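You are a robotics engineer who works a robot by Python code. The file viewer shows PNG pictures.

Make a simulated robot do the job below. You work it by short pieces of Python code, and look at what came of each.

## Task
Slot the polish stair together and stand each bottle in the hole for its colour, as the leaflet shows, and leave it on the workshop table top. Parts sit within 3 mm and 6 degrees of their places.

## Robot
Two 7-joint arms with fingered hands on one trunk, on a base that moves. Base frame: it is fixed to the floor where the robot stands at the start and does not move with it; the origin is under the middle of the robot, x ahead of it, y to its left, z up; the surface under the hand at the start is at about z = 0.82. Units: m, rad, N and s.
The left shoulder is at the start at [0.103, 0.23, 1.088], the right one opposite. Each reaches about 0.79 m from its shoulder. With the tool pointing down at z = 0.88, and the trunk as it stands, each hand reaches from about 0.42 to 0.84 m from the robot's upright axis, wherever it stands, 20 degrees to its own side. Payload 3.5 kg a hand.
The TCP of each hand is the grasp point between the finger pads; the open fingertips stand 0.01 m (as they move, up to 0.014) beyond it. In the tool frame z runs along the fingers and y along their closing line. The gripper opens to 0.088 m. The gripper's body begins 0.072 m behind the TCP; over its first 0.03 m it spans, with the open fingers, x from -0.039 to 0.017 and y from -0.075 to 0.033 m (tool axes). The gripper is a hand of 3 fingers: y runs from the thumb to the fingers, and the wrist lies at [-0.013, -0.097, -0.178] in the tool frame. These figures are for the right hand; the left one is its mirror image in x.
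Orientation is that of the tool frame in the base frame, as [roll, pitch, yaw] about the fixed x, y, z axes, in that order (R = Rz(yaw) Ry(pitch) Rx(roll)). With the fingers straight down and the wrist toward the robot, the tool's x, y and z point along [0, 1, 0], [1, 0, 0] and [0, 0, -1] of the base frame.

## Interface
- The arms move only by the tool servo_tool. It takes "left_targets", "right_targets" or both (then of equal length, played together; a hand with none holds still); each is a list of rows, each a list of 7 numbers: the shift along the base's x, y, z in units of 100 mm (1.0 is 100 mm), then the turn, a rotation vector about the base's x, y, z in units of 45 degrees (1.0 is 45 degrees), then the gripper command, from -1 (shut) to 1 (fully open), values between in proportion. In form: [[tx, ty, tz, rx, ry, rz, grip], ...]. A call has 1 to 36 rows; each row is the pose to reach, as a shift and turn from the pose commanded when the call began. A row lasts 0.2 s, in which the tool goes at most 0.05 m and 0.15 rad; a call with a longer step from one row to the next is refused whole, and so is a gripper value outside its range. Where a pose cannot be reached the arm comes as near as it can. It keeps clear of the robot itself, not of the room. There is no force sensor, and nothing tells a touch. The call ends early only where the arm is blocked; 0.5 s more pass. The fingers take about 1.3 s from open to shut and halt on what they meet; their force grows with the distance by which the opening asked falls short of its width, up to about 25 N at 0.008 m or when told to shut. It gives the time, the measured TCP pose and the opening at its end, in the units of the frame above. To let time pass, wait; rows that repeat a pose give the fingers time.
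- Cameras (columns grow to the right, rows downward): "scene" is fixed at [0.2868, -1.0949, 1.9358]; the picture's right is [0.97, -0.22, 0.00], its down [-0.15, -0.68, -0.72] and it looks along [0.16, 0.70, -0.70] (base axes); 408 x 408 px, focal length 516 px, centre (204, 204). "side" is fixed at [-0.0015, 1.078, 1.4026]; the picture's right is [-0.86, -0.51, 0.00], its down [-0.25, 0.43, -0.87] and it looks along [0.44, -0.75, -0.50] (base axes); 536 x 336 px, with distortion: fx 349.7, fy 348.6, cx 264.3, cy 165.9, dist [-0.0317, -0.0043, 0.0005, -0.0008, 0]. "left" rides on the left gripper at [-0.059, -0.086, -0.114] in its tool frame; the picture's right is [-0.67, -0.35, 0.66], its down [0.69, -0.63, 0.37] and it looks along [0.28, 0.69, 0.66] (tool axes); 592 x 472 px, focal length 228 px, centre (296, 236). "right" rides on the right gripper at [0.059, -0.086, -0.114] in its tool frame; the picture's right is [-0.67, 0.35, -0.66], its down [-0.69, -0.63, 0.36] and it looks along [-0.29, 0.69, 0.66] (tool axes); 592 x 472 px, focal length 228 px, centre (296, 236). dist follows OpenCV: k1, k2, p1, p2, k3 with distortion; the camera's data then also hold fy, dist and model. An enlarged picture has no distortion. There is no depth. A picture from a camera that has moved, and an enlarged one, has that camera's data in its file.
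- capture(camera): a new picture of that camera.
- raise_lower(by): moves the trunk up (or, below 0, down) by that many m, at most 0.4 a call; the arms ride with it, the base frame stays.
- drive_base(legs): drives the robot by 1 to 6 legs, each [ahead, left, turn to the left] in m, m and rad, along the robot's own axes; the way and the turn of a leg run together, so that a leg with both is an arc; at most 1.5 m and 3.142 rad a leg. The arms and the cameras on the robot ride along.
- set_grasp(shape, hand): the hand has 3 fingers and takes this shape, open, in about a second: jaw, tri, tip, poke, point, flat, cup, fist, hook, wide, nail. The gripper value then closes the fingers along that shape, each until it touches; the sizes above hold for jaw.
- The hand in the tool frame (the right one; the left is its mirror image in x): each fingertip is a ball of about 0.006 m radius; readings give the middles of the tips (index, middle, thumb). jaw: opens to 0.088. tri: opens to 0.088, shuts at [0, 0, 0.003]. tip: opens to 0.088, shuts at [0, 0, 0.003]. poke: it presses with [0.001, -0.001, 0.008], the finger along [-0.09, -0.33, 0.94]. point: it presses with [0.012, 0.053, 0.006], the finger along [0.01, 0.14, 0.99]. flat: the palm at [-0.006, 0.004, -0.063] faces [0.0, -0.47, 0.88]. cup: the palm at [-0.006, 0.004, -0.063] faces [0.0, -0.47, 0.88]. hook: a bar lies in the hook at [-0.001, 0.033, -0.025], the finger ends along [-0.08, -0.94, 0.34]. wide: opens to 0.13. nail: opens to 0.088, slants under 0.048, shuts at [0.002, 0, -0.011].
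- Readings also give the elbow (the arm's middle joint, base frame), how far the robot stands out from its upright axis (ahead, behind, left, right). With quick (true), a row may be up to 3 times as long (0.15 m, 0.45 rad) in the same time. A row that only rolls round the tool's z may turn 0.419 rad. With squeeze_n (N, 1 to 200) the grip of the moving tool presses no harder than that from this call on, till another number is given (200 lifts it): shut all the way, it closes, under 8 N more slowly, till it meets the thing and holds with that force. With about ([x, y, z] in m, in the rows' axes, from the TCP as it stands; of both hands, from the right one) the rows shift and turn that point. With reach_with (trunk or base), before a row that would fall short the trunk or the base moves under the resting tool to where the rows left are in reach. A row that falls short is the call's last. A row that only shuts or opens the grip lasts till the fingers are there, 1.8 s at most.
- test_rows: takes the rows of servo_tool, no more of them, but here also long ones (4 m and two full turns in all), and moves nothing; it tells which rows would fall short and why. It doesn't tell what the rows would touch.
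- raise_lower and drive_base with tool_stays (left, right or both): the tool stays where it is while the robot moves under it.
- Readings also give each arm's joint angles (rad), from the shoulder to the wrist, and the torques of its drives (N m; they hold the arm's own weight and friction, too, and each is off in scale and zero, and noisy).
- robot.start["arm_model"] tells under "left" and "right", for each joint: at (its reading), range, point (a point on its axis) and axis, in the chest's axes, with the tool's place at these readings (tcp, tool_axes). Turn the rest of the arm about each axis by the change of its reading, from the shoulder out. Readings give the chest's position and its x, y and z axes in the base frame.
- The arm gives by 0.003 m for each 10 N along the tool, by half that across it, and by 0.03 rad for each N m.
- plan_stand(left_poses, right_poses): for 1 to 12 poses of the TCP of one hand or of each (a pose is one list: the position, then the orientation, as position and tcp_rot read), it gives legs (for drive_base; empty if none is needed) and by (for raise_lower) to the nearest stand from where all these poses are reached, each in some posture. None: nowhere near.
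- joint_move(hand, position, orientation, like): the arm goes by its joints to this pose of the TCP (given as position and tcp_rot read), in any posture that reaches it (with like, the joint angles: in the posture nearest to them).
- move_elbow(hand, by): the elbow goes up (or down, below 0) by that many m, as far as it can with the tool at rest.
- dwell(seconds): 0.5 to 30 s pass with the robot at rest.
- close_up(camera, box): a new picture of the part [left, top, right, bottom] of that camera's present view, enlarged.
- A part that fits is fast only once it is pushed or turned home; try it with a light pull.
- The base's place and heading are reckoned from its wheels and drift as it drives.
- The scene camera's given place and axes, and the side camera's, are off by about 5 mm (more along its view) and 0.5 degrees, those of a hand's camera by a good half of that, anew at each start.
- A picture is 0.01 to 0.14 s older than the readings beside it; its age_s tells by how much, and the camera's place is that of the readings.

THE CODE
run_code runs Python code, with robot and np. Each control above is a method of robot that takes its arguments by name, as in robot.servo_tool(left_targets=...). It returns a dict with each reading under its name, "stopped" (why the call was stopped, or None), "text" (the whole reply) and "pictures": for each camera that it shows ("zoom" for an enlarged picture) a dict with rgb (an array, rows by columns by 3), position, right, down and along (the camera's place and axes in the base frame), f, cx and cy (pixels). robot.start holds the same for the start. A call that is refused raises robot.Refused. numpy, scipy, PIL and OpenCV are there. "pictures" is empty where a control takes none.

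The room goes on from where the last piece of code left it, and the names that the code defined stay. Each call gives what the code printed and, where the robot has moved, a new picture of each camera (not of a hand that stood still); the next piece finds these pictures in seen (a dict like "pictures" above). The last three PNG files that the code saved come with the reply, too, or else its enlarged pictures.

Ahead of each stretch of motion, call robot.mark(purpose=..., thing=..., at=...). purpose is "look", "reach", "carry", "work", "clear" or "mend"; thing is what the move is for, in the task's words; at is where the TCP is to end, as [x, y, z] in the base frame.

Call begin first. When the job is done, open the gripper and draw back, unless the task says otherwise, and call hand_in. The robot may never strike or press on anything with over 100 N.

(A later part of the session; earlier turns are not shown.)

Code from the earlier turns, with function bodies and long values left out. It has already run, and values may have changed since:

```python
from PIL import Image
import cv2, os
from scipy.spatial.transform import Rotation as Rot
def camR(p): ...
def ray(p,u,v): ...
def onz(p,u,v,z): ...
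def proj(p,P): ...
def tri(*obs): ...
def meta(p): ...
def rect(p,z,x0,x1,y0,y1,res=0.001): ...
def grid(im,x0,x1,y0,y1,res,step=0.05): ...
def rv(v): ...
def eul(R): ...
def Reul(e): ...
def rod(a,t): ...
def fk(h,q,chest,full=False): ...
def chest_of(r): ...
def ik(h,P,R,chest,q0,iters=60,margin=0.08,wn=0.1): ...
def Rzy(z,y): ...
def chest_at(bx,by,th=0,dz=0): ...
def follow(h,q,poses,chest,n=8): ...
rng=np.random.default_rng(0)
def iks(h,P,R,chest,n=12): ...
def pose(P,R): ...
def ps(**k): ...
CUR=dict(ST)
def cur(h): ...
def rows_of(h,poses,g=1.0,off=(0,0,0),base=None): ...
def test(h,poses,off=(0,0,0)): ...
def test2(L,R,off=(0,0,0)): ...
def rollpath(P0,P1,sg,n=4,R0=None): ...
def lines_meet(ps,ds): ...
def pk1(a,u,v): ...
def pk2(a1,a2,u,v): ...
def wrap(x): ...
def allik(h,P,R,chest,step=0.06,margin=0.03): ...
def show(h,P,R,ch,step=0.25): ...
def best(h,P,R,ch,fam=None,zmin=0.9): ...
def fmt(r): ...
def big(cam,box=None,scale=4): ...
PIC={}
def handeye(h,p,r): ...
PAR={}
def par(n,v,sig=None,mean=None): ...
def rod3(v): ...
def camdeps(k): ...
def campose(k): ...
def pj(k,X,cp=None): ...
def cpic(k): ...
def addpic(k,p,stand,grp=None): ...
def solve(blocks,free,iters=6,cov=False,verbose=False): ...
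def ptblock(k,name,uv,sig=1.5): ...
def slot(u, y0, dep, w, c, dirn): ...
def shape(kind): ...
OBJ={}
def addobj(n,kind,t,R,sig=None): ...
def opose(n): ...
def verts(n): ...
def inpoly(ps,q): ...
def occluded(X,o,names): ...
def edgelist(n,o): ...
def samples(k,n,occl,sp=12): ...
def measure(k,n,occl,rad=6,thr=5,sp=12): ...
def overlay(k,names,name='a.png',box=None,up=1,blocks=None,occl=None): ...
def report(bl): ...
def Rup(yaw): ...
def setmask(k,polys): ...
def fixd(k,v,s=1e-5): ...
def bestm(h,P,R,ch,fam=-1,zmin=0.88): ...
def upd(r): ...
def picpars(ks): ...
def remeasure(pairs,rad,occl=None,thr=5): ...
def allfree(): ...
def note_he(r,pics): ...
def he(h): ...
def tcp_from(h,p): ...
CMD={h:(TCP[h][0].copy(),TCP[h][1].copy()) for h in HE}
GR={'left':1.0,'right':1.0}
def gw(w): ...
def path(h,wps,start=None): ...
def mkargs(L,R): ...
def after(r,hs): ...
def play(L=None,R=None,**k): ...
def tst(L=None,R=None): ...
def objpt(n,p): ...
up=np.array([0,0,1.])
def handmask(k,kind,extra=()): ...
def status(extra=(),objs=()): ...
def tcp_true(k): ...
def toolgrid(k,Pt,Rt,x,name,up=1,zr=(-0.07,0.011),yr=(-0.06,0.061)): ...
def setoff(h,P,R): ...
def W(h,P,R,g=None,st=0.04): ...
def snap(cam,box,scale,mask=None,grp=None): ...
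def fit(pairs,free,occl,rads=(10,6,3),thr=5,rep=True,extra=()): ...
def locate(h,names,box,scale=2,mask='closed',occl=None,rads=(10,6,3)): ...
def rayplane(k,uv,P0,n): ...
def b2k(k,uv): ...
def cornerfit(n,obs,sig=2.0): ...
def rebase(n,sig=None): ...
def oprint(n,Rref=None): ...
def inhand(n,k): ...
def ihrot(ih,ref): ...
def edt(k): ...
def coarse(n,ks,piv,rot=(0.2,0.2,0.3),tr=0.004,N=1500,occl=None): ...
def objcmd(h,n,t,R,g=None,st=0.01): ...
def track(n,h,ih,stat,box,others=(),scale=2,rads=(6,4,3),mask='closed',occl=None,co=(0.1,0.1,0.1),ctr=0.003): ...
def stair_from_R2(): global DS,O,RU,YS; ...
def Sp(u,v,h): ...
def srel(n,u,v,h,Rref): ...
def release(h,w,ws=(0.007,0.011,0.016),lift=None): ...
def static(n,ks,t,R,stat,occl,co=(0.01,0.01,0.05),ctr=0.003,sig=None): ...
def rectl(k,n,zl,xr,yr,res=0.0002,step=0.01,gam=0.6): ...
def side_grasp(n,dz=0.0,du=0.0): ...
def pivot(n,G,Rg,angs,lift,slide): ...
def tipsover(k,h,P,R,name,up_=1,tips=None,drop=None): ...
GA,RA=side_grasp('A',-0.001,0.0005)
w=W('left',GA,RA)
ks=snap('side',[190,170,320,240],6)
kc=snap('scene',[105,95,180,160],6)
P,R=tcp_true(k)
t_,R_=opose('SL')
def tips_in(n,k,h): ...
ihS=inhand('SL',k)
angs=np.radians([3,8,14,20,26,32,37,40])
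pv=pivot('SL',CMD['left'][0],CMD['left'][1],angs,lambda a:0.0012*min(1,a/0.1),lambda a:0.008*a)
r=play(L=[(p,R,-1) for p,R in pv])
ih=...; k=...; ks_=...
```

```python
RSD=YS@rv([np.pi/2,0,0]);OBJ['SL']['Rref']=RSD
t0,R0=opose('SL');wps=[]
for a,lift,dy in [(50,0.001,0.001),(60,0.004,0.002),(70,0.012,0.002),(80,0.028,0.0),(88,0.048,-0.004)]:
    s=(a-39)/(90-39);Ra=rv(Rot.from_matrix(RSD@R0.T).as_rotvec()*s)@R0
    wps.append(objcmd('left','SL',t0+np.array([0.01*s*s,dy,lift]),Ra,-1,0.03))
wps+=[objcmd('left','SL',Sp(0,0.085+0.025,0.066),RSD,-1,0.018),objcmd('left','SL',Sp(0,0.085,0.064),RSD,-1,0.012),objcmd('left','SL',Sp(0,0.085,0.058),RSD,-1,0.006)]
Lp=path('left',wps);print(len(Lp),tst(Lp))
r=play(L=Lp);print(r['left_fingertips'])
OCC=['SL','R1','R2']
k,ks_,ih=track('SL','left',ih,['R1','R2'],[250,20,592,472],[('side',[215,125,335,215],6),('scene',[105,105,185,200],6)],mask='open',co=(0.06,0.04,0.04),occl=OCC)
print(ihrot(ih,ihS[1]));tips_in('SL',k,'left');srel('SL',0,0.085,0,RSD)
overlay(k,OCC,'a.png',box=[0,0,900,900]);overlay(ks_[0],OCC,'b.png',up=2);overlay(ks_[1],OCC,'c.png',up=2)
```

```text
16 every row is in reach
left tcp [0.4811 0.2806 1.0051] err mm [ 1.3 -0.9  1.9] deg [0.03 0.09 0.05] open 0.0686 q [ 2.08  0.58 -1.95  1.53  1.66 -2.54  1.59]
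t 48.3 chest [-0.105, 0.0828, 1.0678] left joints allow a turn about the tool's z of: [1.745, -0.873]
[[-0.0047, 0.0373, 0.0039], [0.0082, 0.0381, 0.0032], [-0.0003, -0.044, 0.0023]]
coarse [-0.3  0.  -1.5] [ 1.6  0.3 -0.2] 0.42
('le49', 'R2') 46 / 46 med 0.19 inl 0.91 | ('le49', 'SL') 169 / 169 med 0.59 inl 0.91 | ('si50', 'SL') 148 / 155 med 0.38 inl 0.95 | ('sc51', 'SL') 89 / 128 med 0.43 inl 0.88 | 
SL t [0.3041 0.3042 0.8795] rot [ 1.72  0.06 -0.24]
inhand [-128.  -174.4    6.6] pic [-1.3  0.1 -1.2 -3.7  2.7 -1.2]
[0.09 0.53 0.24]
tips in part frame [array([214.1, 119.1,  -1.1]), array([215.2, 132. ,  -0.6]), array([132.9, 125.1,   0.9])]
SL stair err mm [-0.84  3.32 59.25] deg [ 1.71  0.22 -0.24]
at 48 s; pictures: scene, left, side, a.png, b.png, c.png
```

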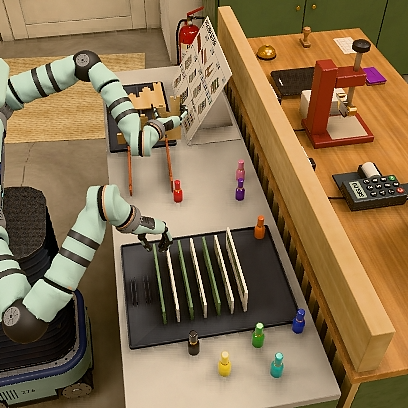

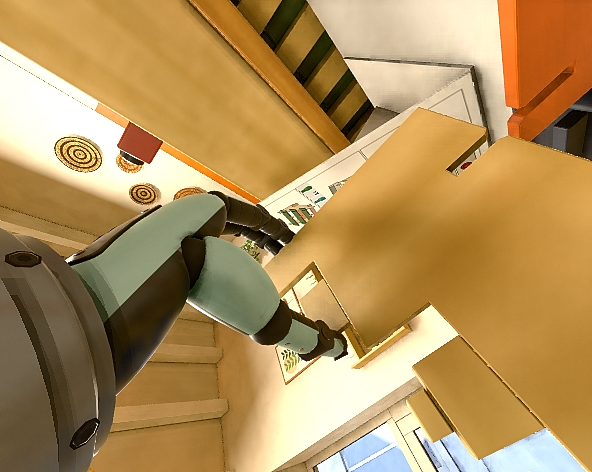

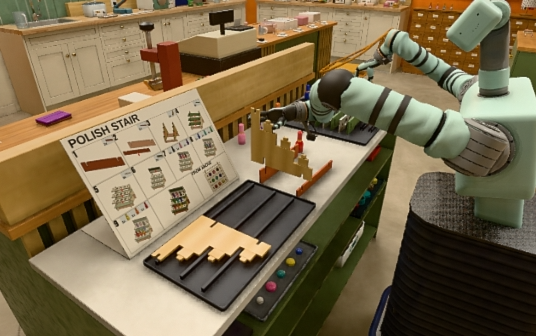

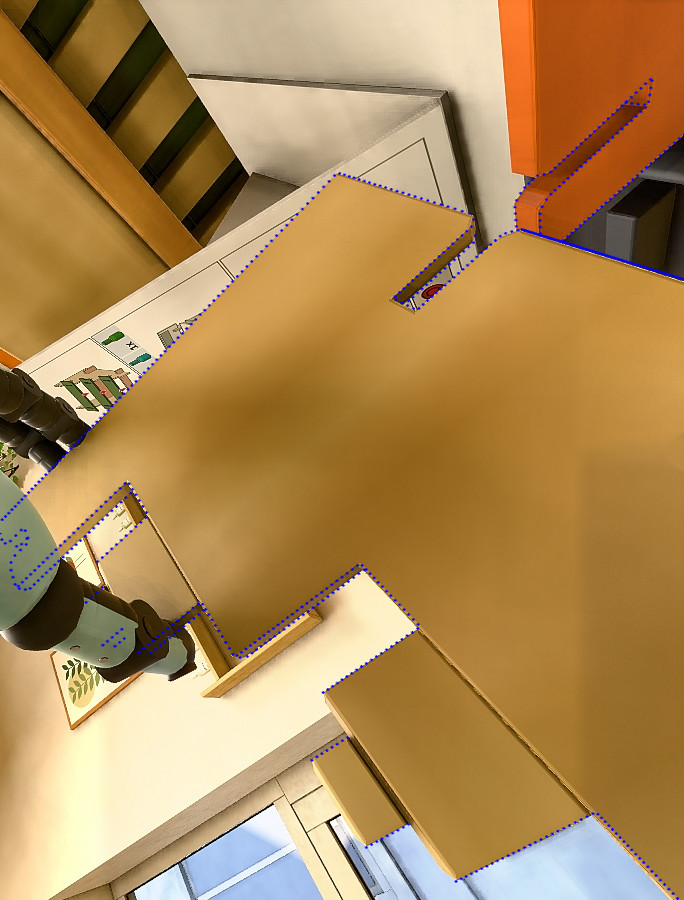

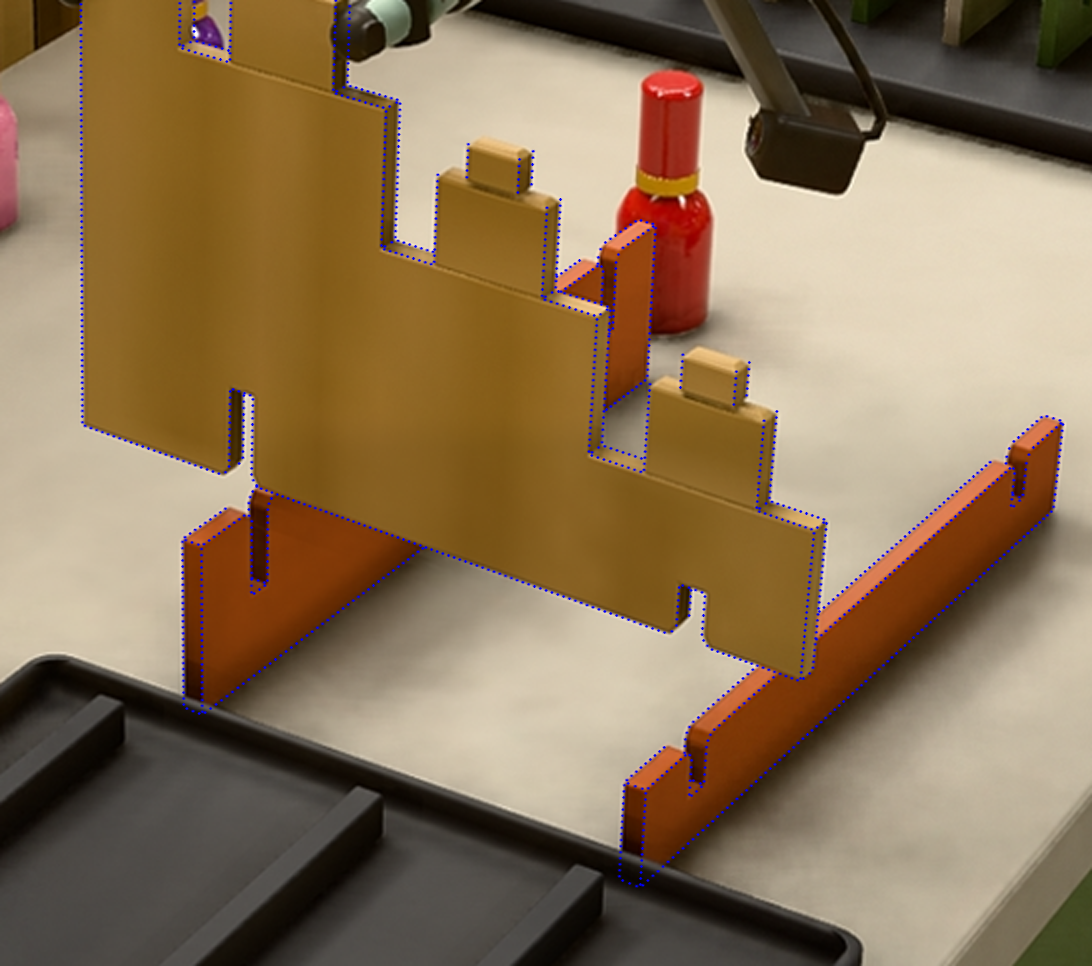

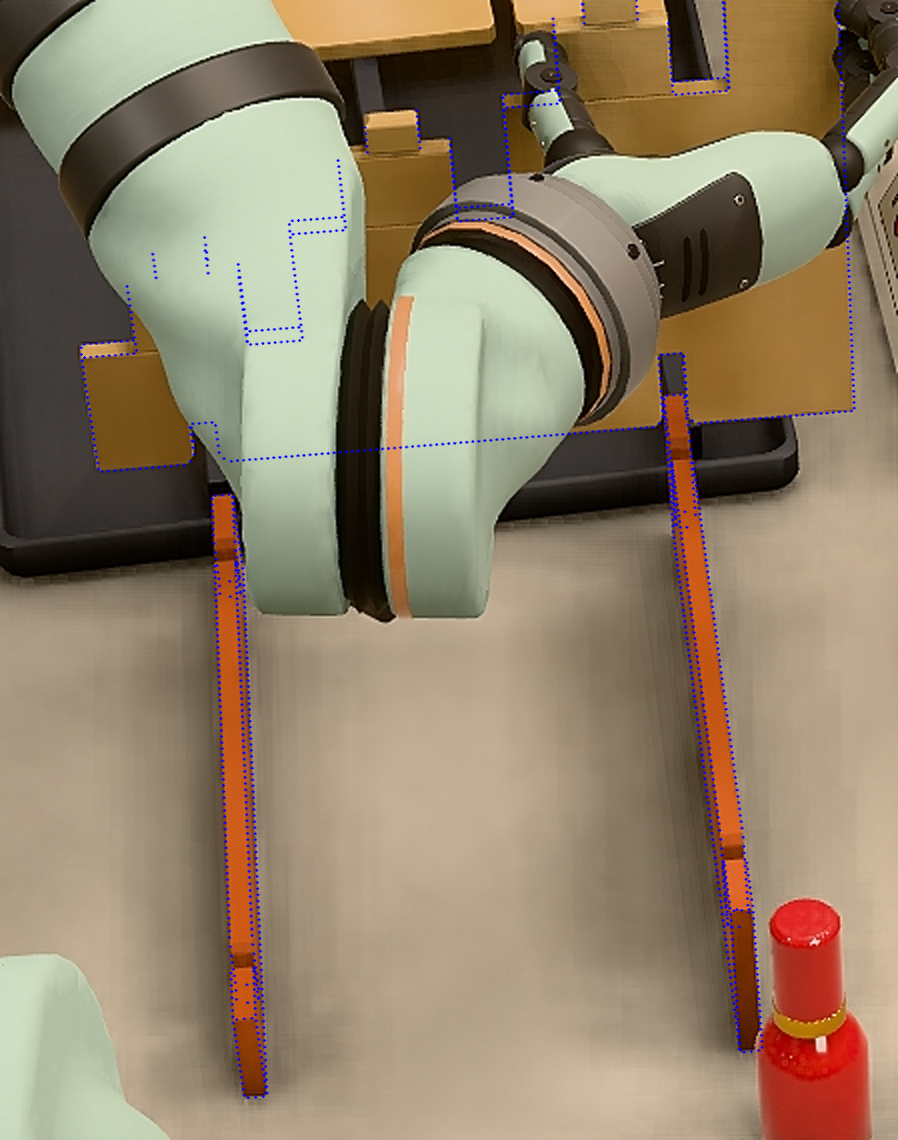

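```python
def samples(k,n,occl,sp=12):
    cp=campose(k);V=verts(n);E=edgelist(n,cp[0]);dep=(V-cp[0])@cp[1][:,2];S=[];Hh,Ww=PIC[k]['rgb'].shape[:2];f=PIC[k]['f']
    for a,b,sil,a2,b2 in E:
        if max(dep[a],dep[b])<0.03: continue
        s=np.linspace(0,1,41 if np.linalg.norm(V[a]-V[b])>0.02 else 5);X=V[a]+(V[b]-V[a])*s[:,None];d=dep[a]+(dep[b]-dep[a])*s;uv=pj(k,X,cp)
        ok=(d>0.02)&(uv[:,0]>-30)&(uv[:,1]>-30)&(uv[:,0]<Ww+30)&(uv[:,1]<Hh+30)
        if ok.sum()<2: continue
        s=s[ok];uv=uv[ok];cl=np.r_[0,np.cumsum(np.linalg.norm(np.diff(uv,axis=0),axis=1))]
        if cl[-1]<7: continue
        m=int(np.clip(cl[-1]/sp,1,30 if sp>8 else 400));dd=(uv[-1]-uv[0])/cl[-1]
        for x in np.interp((np.arange(m)+0.5)/m*cl[-1],cl,s): S.append((a,b,x,sil,dd[0],dd[1]))
    if not S: return None
    S=np.array(S);a=S[:,0].astype(int);b=S[:,1].astype(int);X=V[a]+(V[b]-V[a])*S[:,2:3];p=pj(k,X,cp)
    ok=(p[:,0]>8)&(p[:,1]>8)&(p[:,0]<Ww-8)&(p[:,1]<Hh-8)
    ok[ok]&=~occluded(X[ok],cp[0],occl)
    if PIC[k].get('mask') is not None and ok.any(): ok[ok]&=PIC[k]['mask'][p[ok,1].astype(int),p[ok,0].astype(int)]==0
    if not ok.any(): return None
    return a[ok],b[ok],p[ok],S[ok,4:6],S[ok,3]
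_measure=measure
def measure(k,n,occl,rad=6,thr=5,sp=12):
    b=_measure(k,n,occl,rad,thr,sp)
    if b is None: return None
    a,bb,q,sg=b['a'],b['b'],b['q'],b['sg'];p=PIC[k]
    def f():
        o,R=campose(k);Vc=(verts(n)-o)@R;l=np.cross(Vc[a],Vc[bb]);ff=p['f']*(1+PAR['cam_'+p['cam']][6])
        return (l[:,0]*(q[:,0]-p['cx'])+l[:,1]*(q[:,1]-p['cy'])+l[:,2]*ff)/np.hypot(l[:,0],l[:,1])/sg
    b['f']=f;return b
def overlay(k,names,name='a.png',box=None,up=1,occl=None):
    im=PIC[k]['rgb'];box=box or [0,0,im.shape[1],im.shape[0]]
    x0,y0,x1,y1=[int(v) for v in (max(box[0],0),max(box[1],0),min(box[2],im.shape[1]),min(box[3],im.shape[0]))]
    im=cv2.resize(im[y0:y1,x0:x1],None,fx=up,fy=up,interpolation=cv2.INTER_CUBIC)
    for n in names:
        s=samples(k,n,occl or names,min(7.9,7/up))
        if s is None: continue
        for u,v in (s[2]-[x0,y0])*up-0.5: cv2.circle(im,(int(u*16),int(v*16)),12,(0,0,255),-1,cv2.LINE_AA,4)
    Image.fromarray(im).save(name)
def coarse(n,ks,piv,rot=(0.2,0.2,0.3),tr=0.004,N=1500,occl=None,Rax=None):
    t0,R0=opose(n);data=[]
    for k in ks:
        cp=campose(k);V=verts(n);Xs=[]
        for a,b,sil,*_ in edgelist(n,cp[0]):
            if not sil: continue
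            m=max(1,int(np.linalg.norm(V[a]-V[b])/0.004));Xs.append(V[a]+(V[b]-V[a])*((np.arange(m)+0.5)/m)[:,None])
        X=np.vstack(Xs);X=X[((X-cp[0])@cp[1][:,2])>0.03];uv=pj(k,X,cp);sh=PIC[k]['rgb'].shape
        X=X[(uv[:,0]>-20)&(uv[:,1]>-20)&(uv[:,0]<sh[1]+20)&(uv[:,1]<sh[0]+20)]
        if len(X): X=X[~occluded(X,cp[0],occl or [n])]
        if len(X)>5: data.append((k,cp,X,edt(k)))
    def score(x,cap):
        s=0
        for k,cp,X,dt in data:
            uv=pj(k,(X-piv)@rod3(x[3:]).T+piv+x[:3],cp).astype(int);ok=(uv[:,0]>=0)&(uv[:,1]>=0)&(uv[:,0]<dt.shape[1])&(uv[:,1]<dt.shape[0])
            d=np.full(len(X),cap*0.7);d[ok]=np.minimum(dt[uv[ok,1],uv[ok,0]],cap)
            if PIC[k].get('mask') is not None: d[np.where(ok)[0][PIC[k]['mask'][uv[ok,1],uv[ok,0]]>0]]=cap*0.6
            s+=d.mean()/cap
        return s/len(data)
    sg=np.r_[np.ones(3)*tr,rot];pop=rng.uniform(-1,1,(N,6))*sg;pop[0]=0
    for cap,keep,sc in((20,60,0.25),(12,30,0.12),(7,15,0.06),(4,8,0.03),(3,1,0)):
        s=np.array([score(x,cap) for x in pop]);top=pop[np.argsort(s)[:keep]]
        pop=np.vstack([top,np.zeros((1,6)),np.repeat(top,600//keep,0)+rng.normal(size=(600//keep*keep,6))*sg*sc])
    x=top[0];OBJ[n]['t0']=rod3(x[3:])@(t0-piv)+piv+x[:3];OBJ[n]['R0']=rod3(x[3:])@R0;par('o_'+n,np.zeros(6),[0.02]*3+[0.3]*3);print('coarse',(x[:3]*1000).round(1),np.degrees(x[3:]).round(1),round(s.min(),2))
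bl,C=fit([(k,'R2'),(k,'R1')]+[(kk,'SL') for kk in [k]+ks_],['o_SL','pic_'+k],OCC,(6,4,3));srel('SL',0,0.085,0,RSD);print(PAR['pic_'+k]*1000);ih=inhand('SL',k)
r=play(L=path('left',[objcmd('left','SL',Sp(0,0.0851,0.054),RSD,-1,0.003),objcmd('left','SL',Sp(0,0.0851,0.030),RSD,-1,0.006)]))
k,ks_,ih=track('SL','left',ih,['R1','R2'],[250,20,592,472],[('side',[235,115,335,205],6),('scene',[105,115,185,200],6)],mask='open',co=(0.03,0.02,0.02),ctr=0.002,occl=OCC)
srel('SL',0,0.085,0,RSD)
overlay(k,OCC,'a.png');overlay(ks_[0],OCC,'b.png',up=2);overlay(ks_[1],OCC,'c.png',up=2)
```

```text
('le49', 'R2') 74 / 74 med 0.50 inl 0.96 | ('le49', 'SL') 175 / 175 med 0.35 inl 0.96 | ('si50', 'SL') 148 / 155 med 0.33 inl 0.95 | ('sc51', 'SL') 89 / 128 med 0.43 inl 0.82 | 
SL stair err mm [-0.89  3.22 59.31] deg [ 1.57  0.25 -0.24]
[-1.3116  0.3795 -1.8752 -2.7649  1.0806 -1.7548]
left tcp [0.4814 0.282  0.9743] err mm [ 1.2 -0.4 -0.5] deg [ 0.26  0.02 -0.09] open 0.0685 q [ 2.03  0.56 -1.96  1.51  1.64 -2.51  1.63]
t 50.4 chest [-0.1047, 0.0827, 1.0677] left joints allow a turn about the tool's z of: [1.745, -0.873]
coarse [ 0.4  0.7 -0.1] [ 0.1 -0.  -0.1] 0.31
('le52', 'R2') 83 / 83 med 0.27 inl 0.98 | ('le52', 'SL') 153 / 153 med 0.33 inl 0.97 | ('si53', 'SL') 178 / 188 med 0.35 inl 0.93 | ('sc54', 'SL') 85 / 120 med 0.40 inl 0.79 | 
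SL t [0.3049 0.3028 0.8491] rot [ 0.4  -0.   -0.15]
inhand [-127.2 -174.6    6.4] pic [-1.1  0.6 -0.6 -3.2  2.3 -2.4]
SL stair err mm [ 0.09  2.06 28.82] deg [ 0.4   0.03 -0.15]
at 50 s; pictures: scene, left, side, a.png, b.png, c.png
```

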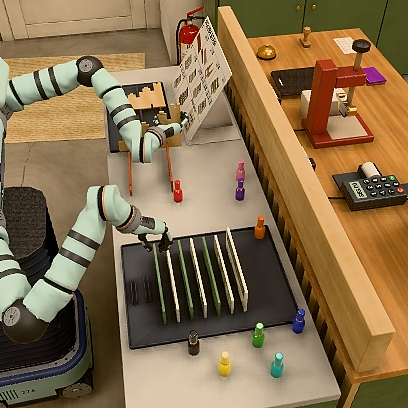

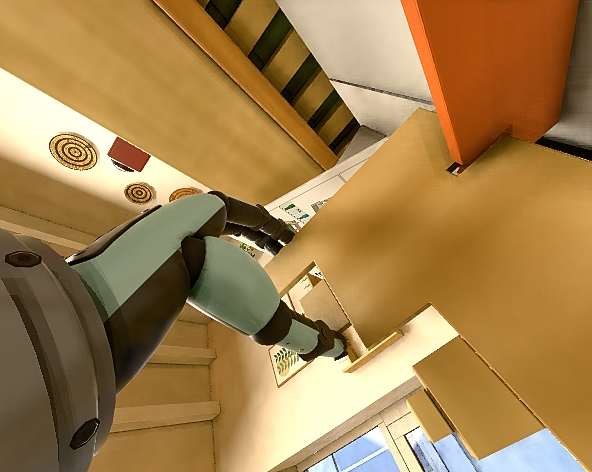

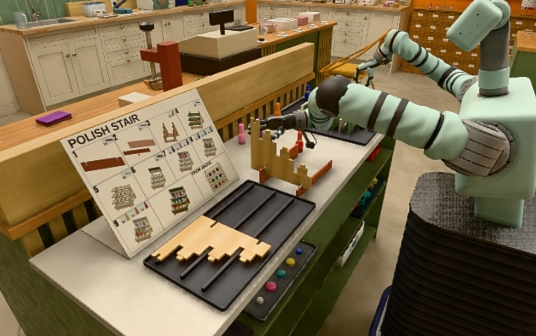

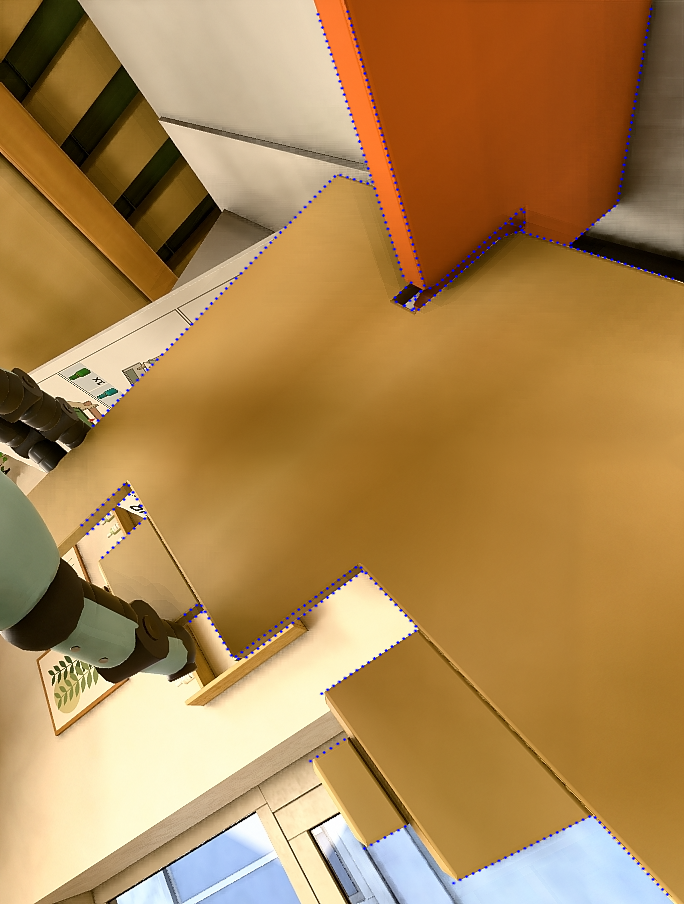

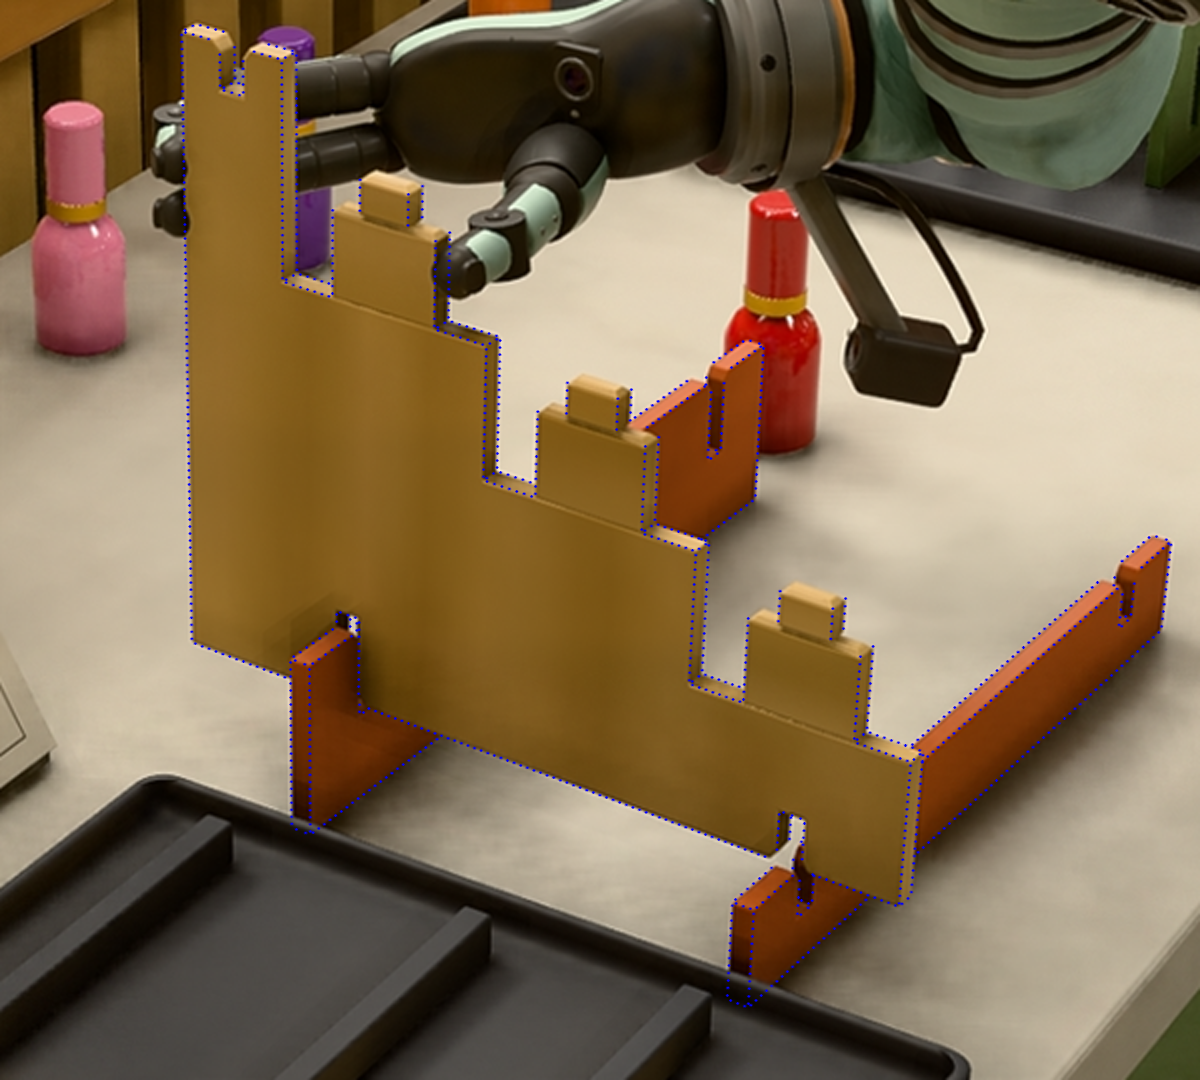

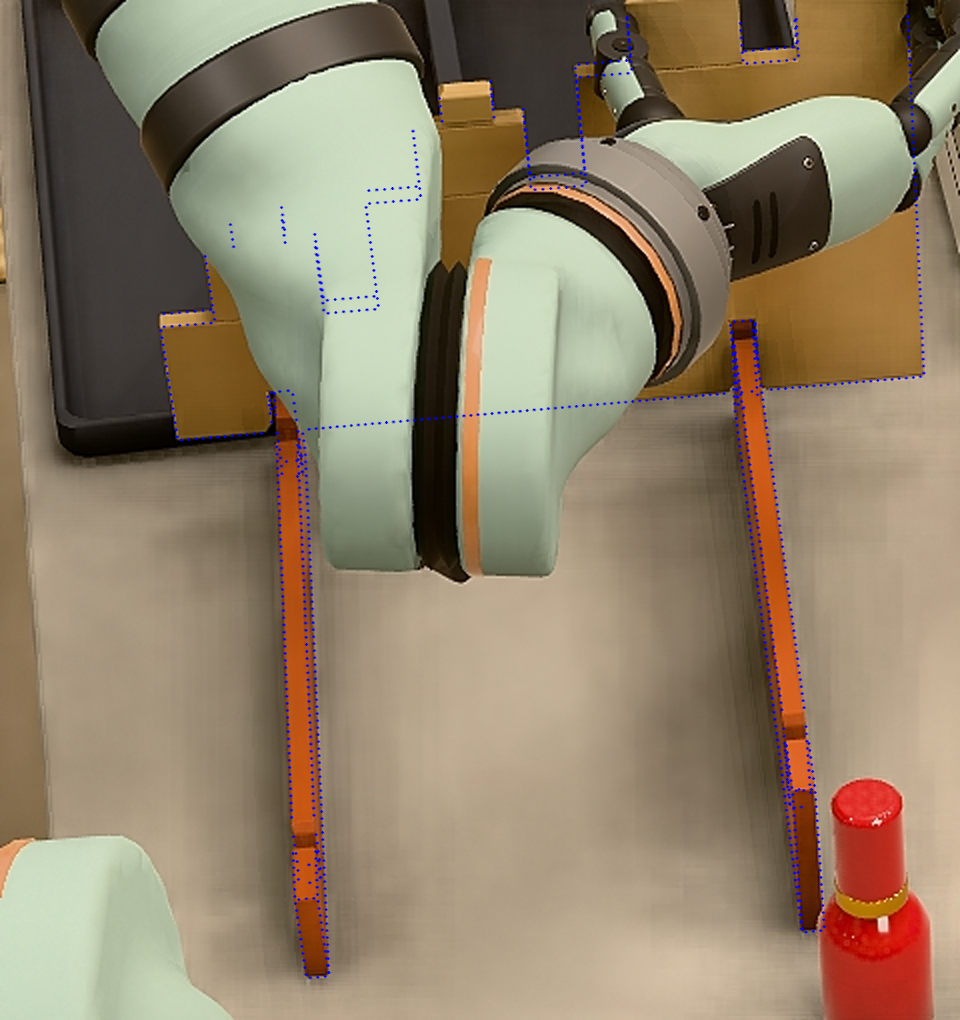

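```python
r=play(L=path('left',[objcmd('left','SL',Sp(0,0.0851,0.0285),RSD,-1,0.001),objcmd('left','SL',Sp(0,0.0851,0.0165),RSD,-1,0.003)]))
k,ks_,ih=track('SL','left',ih,['R1','R2'],[296,20,592,440],[('side',[235,120,335,205],6)],mask='open',co=None,rads=(8,5,3),occl=OCC)
d,a=srel('SL',0,0.085,0,RSD)
overlay(k,OCC,'a.png');overlay(ks_[0],OCC,'b.png',up=2)
```

```text
left tcp [0.4802 0.2812 0.9648] err mm [ 0.2 -0.7  2.2] deg [0.19 0.2  0.22] open 0.068 q [ 2.01  0.55 -1.97  1.49  1.64 -2.51  1.65]
t 51.7 chest [-0.1046, 0.0827, 1.0677] left joints allow a turn about the tool's z of: [1.745, -0.873]
('le55', 'R2') 37 / 83 med 0.08 inl 0.92 | ('le55', 'SL') 125 / 126 med 0.34 inl 0.94 | ('si56', 'SL') 142 / 180 med 0.42 inl 0.85 | 
SL t [0.3054 0.2995 0.8394] rot [ 0.35 -0.44  0.43]
inhand [-129.5 -173.5    6.9] pic [ 0.3  0.1  0.9  0.1  2.2 -0.6]
SL stair err mm [ 0.91 -1.2  19.21] deg [ 0.39 -0.41  0.43]
at 52 s; pictures: scene, left, side, a.png, b.png
```

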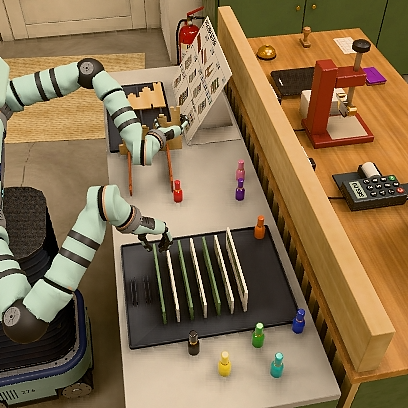

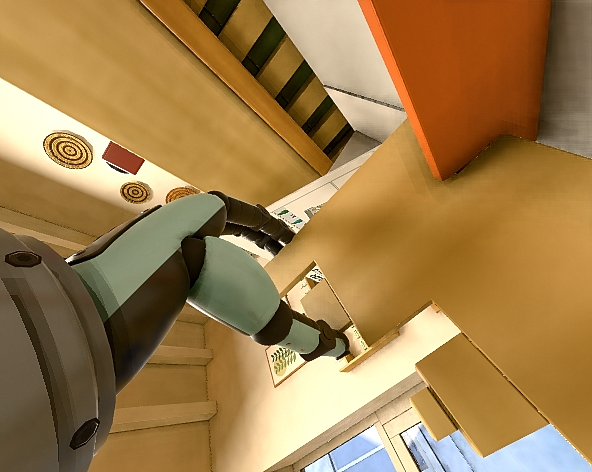

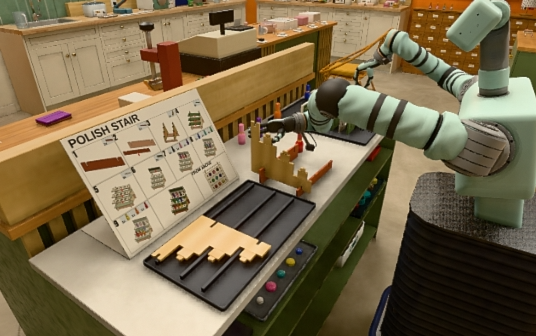

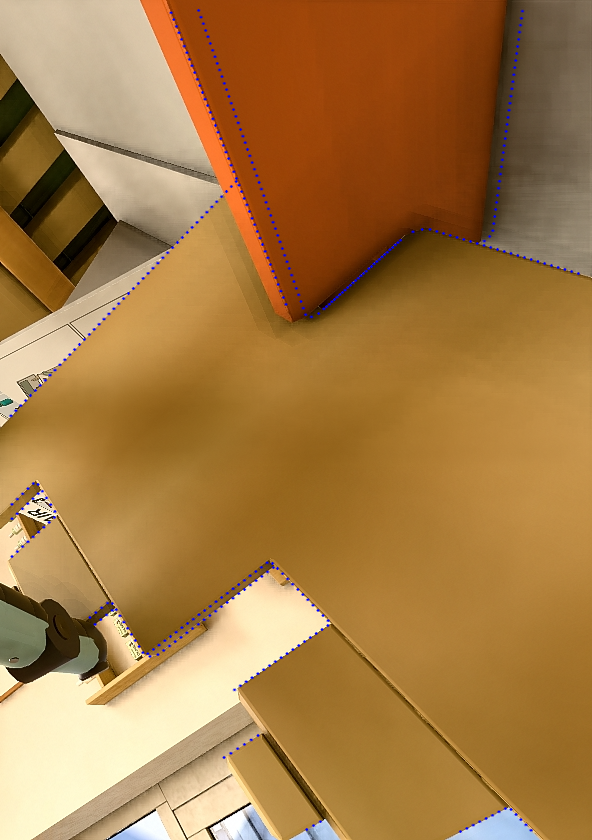

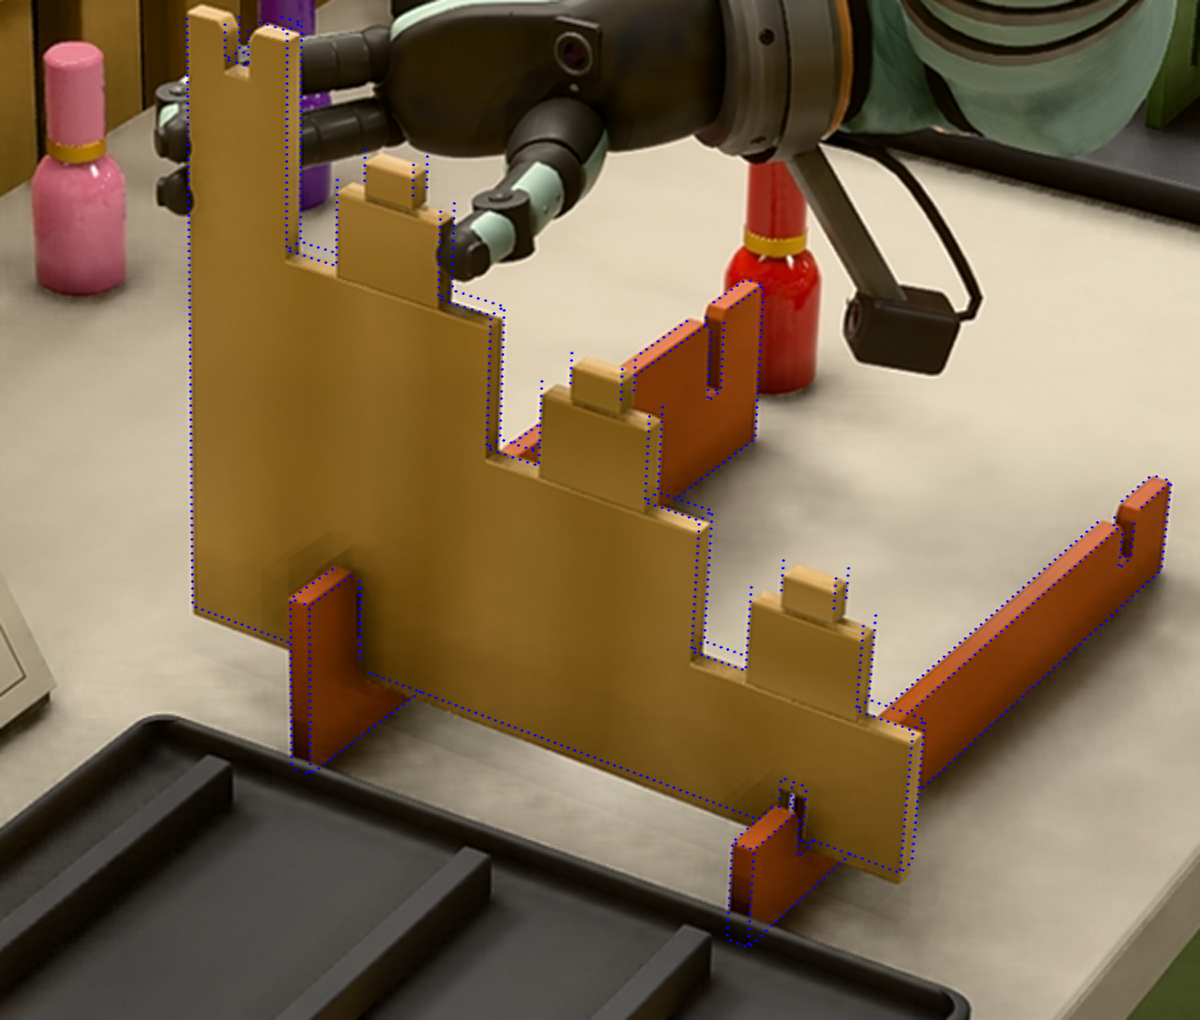

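```python
def piccoarse(k,names,occl,N=500,tr=0.003,rot=0.004):
    g='pic_'+PIC[k]['grp'];x0=PAR[g].copy();cp=campose(k);Xs=[]
    for n in names:
        V=verts(n)
        for a,b,sil,*_ in edgelist(n,cp[0]):
            m=max(1,int(np.linalg.norm(V[a]-V[b])/0.004));Xs.append(V[a]+(V[b]-V[a])*((np.arange(m)+0.5)/m)[:,None])
    X=np.vstack(Xs);X=X[((X-cp[0])@cp[1][:,2])>0.03];uv=pj(k,X,cp);dt=edt(k);sh=dt.shape
    ok=(uv[:,0]>5)&(uv[:,1]>5)&(uv[:,0]<sh[1]-5)&(uv[:,1]<sh[0]-5);X=X[ok];uv=uv[ok].astype(int)
    if PIC[k].get('mask') is not None: X=X[PIC[k]['mask'][uv[:,1],uv[:,0]]==0]
    if len(X): X=X[~occluded(X,cp[0],occl)]
    if len(X)<10: return
    if len(X)>400: X=X[rng.choice(len(X),400,replace=False)]
    def score(x,cap):
        PAR[g]=x0+x;uv=pj(k,X).astype(int);uv[:,0]=np.clip(uv[:,0],0,sh[1]-1);uv[:,1]=np.clip(uv[:,1],0,sh[0]-1)
        return np.minimum(dt[uv[:,1],uv[:,0]],cap).mean()/cap+0.004*((x/sg)**2).sum()
    sg=np.r_[np.ones(3)*tr,np.ones(3)*rot];pop=rng.uniform(-1,1,(N,6))*sg;pop[0]=0
    for cap,keep,sc in((12,30,0.2),(7,15,0.1),(4,8,0.05),(3,1,0)):
        s=np.array([score(x,cap) for x in pop]);top=pop[np.argsort(s)[:keep]]
        pop=np.vstack([top,np.repeat(top,300//keep,0)+rng.normal(size=(300//keep*keep,6))*sg*sc])
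    PAR[g]=x0+top[0]
LASTPIC={}
def track(n,h,ih,stat,box,others=(),scale=2,rads=(6,4,3),mask='closed',occl=None,co=(0.1,0.1,0.1),ctr=0.003,reuse=None):
    k=reuse[0] if reuse else snap(h,box,scale,mask);occl=occl or [n]+list(stat)
    def setobj():
        P,R=tcp_true(k);OBJ[n]['t0']=P+R@ih[0];OBJ[n]['R0']=R@ih[1];par('o_'+n,np.zeros(6),[0.02]*3+[0.3]*3);return P
    if h in LASTPIC: PAR['pic_'+k]=PAR['pic_'+LASTPIC[h]]*0.7
    setobj()
    if stat:
        piccoarse(k,stat,occl);fit([(k,s) for s in stat],['pic_'+k],occl,(5,3),rep=False)
    P=setobj();ks=reuse[1] if reuse else [snap(*o) for o in others]
    if co: coarse(n,[k]+ks,P,co,ctr,800,occl)
    bl,C=fit([(k,s) for s in stat]+[(kk,n) for kk in [k]+ks],['o_'+n,'pic_'+k]+['pic_'+kk for kk in ks if 'pic_'+kk in PAR],occl,rads)
    oprint(n);ih=inhand(n,k);print('inhand',(ih[0]*1000).round(1),'pic',(PAR['pic_'+k]*1000).round(1));LASTPIC[h]=k
    return k,ks,ih
LASTPIC['left']='le52';ih=(np.array([-0.1272,-0.1746,0.0064]),ih[1])
k,ks_,ih=track('SL','left',ih,['R1','R2'],None,mask='open',co=(0.02,0.02,0.02),ctr=0.002,occl=OCC,reuse=(k,ks_))
d,a=srel('SL',0,0.085,0,RSD)
overlay(k,OCC,'a.png');overlay(ks_[0],OCC,'b.png',up=2)
```

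```text
coarse [ 1.6  1.4 -2.4] [-0.6  0.1 -0.2] 0.2
('le55', 'R2') 83 / 83 med 0.46 inl 0.99 | ('le55', 'SL') 126 / 126 med 0.38 inl 0.94 | ('si56', 'SL') 171 / 180 med 0.33 inl 0.94 | 
SL t [0.3053 0.2998 0.8363] rot [ 0.2  -0.47  0.32]
inhand [-129.6 -173.4    6.9] pic [-0.1  0.4 -2.1 -0.8  2.1 -2. ]
SL stair err mm [ 0.81 -0.89 16.06] deg [ 0.24 -0.45  0.32]
at 52 s; pictures: a.png, b.png
```

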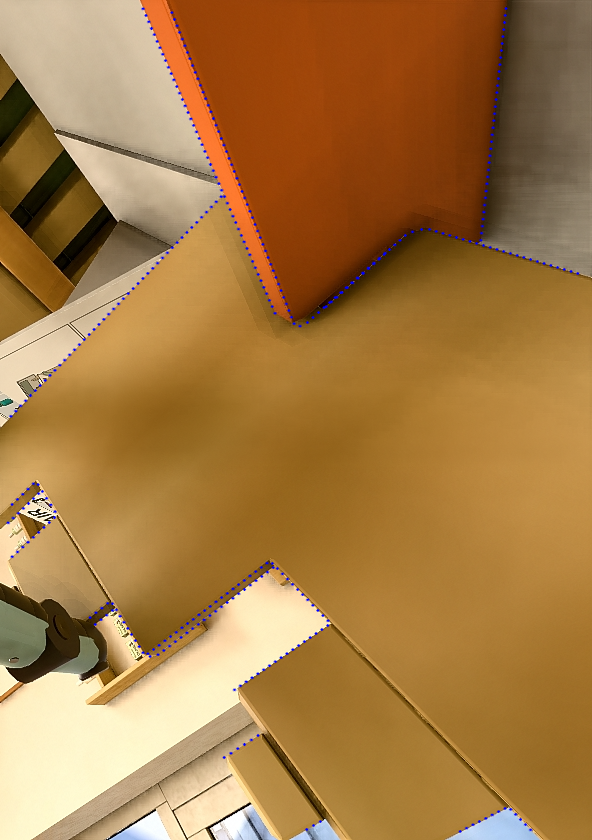

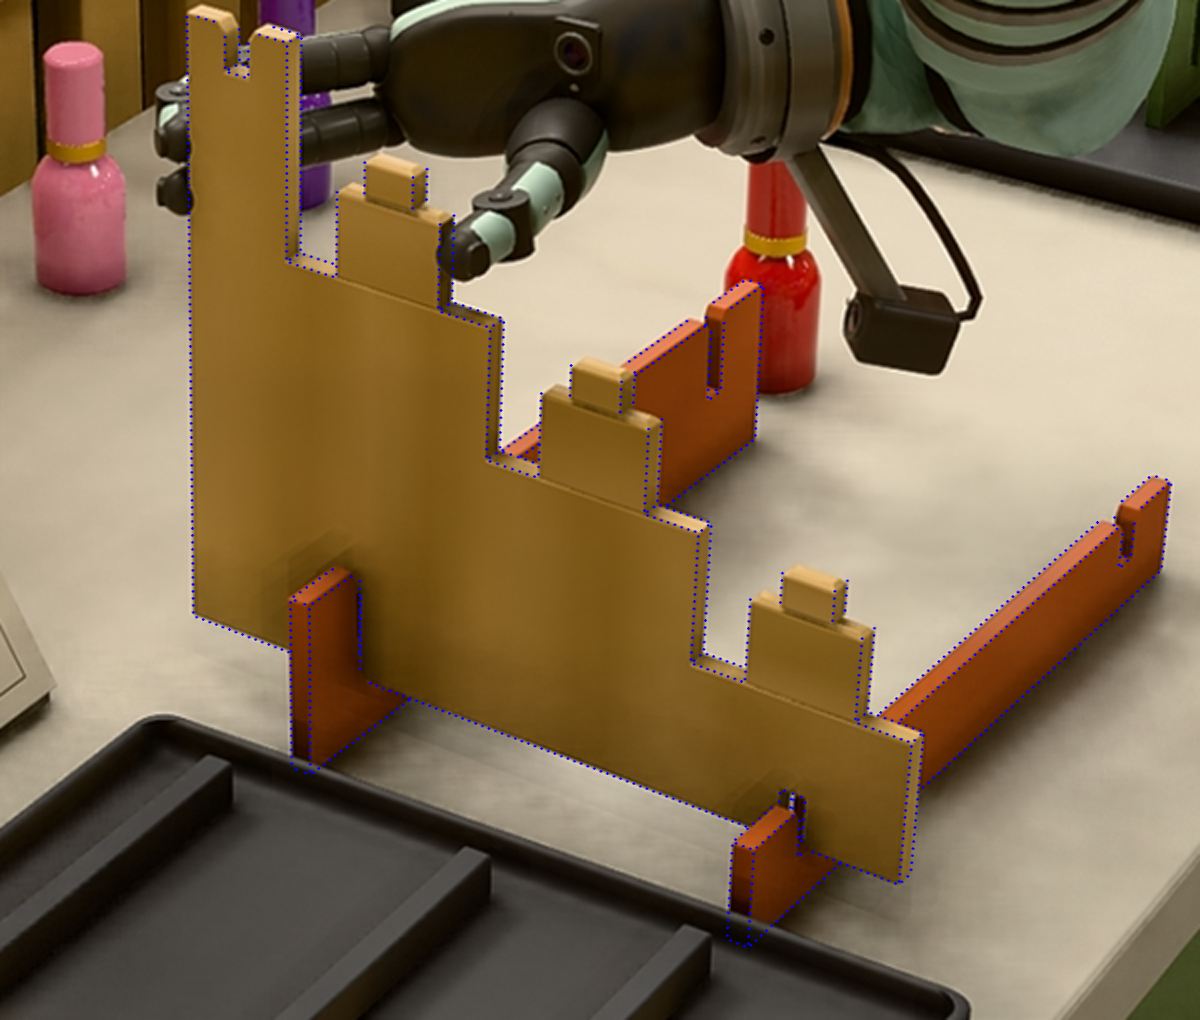

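```python
robot.mark(purpose='work',thing='first side',at=[float(x) for x in Sp(0.1745,0.083,0.124)])
w0=objcmd('left','SL',Sp(0.0003,0.0852,0.015),RSD,-1,0.001)
r=play(L=path('left',[w0,(w0[0]-0.017*up,w0[1],-1,0.003)]));print(r['left_joint torques'],r['left_fingertips'])
k,ks_,ih=track('SL','left',ih,['R1','R2'],[296,20,592,440],[('side',[235,120,335,205],6)],mask='open',co=(0.03,0.03,0.02),ctr=0.004,occl=OCC)
d,a=srel('SL',0,0.085,0,RSD);tips_in('SL',k,'left')
overlay(k,OCC,'a.png');overlay(ks_[0],OCC,'b.png',up=2)
```

```text
left tcp [0.4808 0.2816 0.9448] err mm [ 0.2 -0.8  1.6] deg [ 0.24 -0.1   0.05] open 0.0679 q [ 1.98  0.52 -1.98  1.47  1.61 -2.49  1.66]
t 53.7 chest [-0.1049, 0.0834, 1.0674] left joints allow a turn about the tool's z of: [1.745, -0.873]
[12.2, 3.03, 4.52, -0.88, 0.36, 0.46, 0.06] [[-0.0049, 0.0364, 0.0034], [0.0082, 0.0381, 0.0032], [0.0013, -0.0453, 0.0013]]
coarse [0.  0.7 1.2] [-0.1  0.7 -0.3] 0.23
('le57', 'R2') 83 / 83 med 0.38 inl 1.00 | ('le57', 'SL') 107 / 112 med 0.35 inl 0.94 | ('si58', 'SL') 166 / 176 med 0.33 inl 0.95 | 
SL t [0.3036 0.3012 0.8208] rot [ 0.2   0.17 -0.1 ]
inhand [-126.7 -174.8    7. ] pic [-0.9 -0.1 -0.9 -1.6  1.4 -2.2]
SL stair err mm [-0.99  0.38  0.54] deg [ 0.18  0.18 -0.1 ]
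tips in part frame [array([213.5, 117.7,  -0.3]), array([215.4, 130.8,  -0.4]), array([131.9, 125.5,   1.9])]
at 54 s; pictures: scene, left, side, a.png, b.png
```

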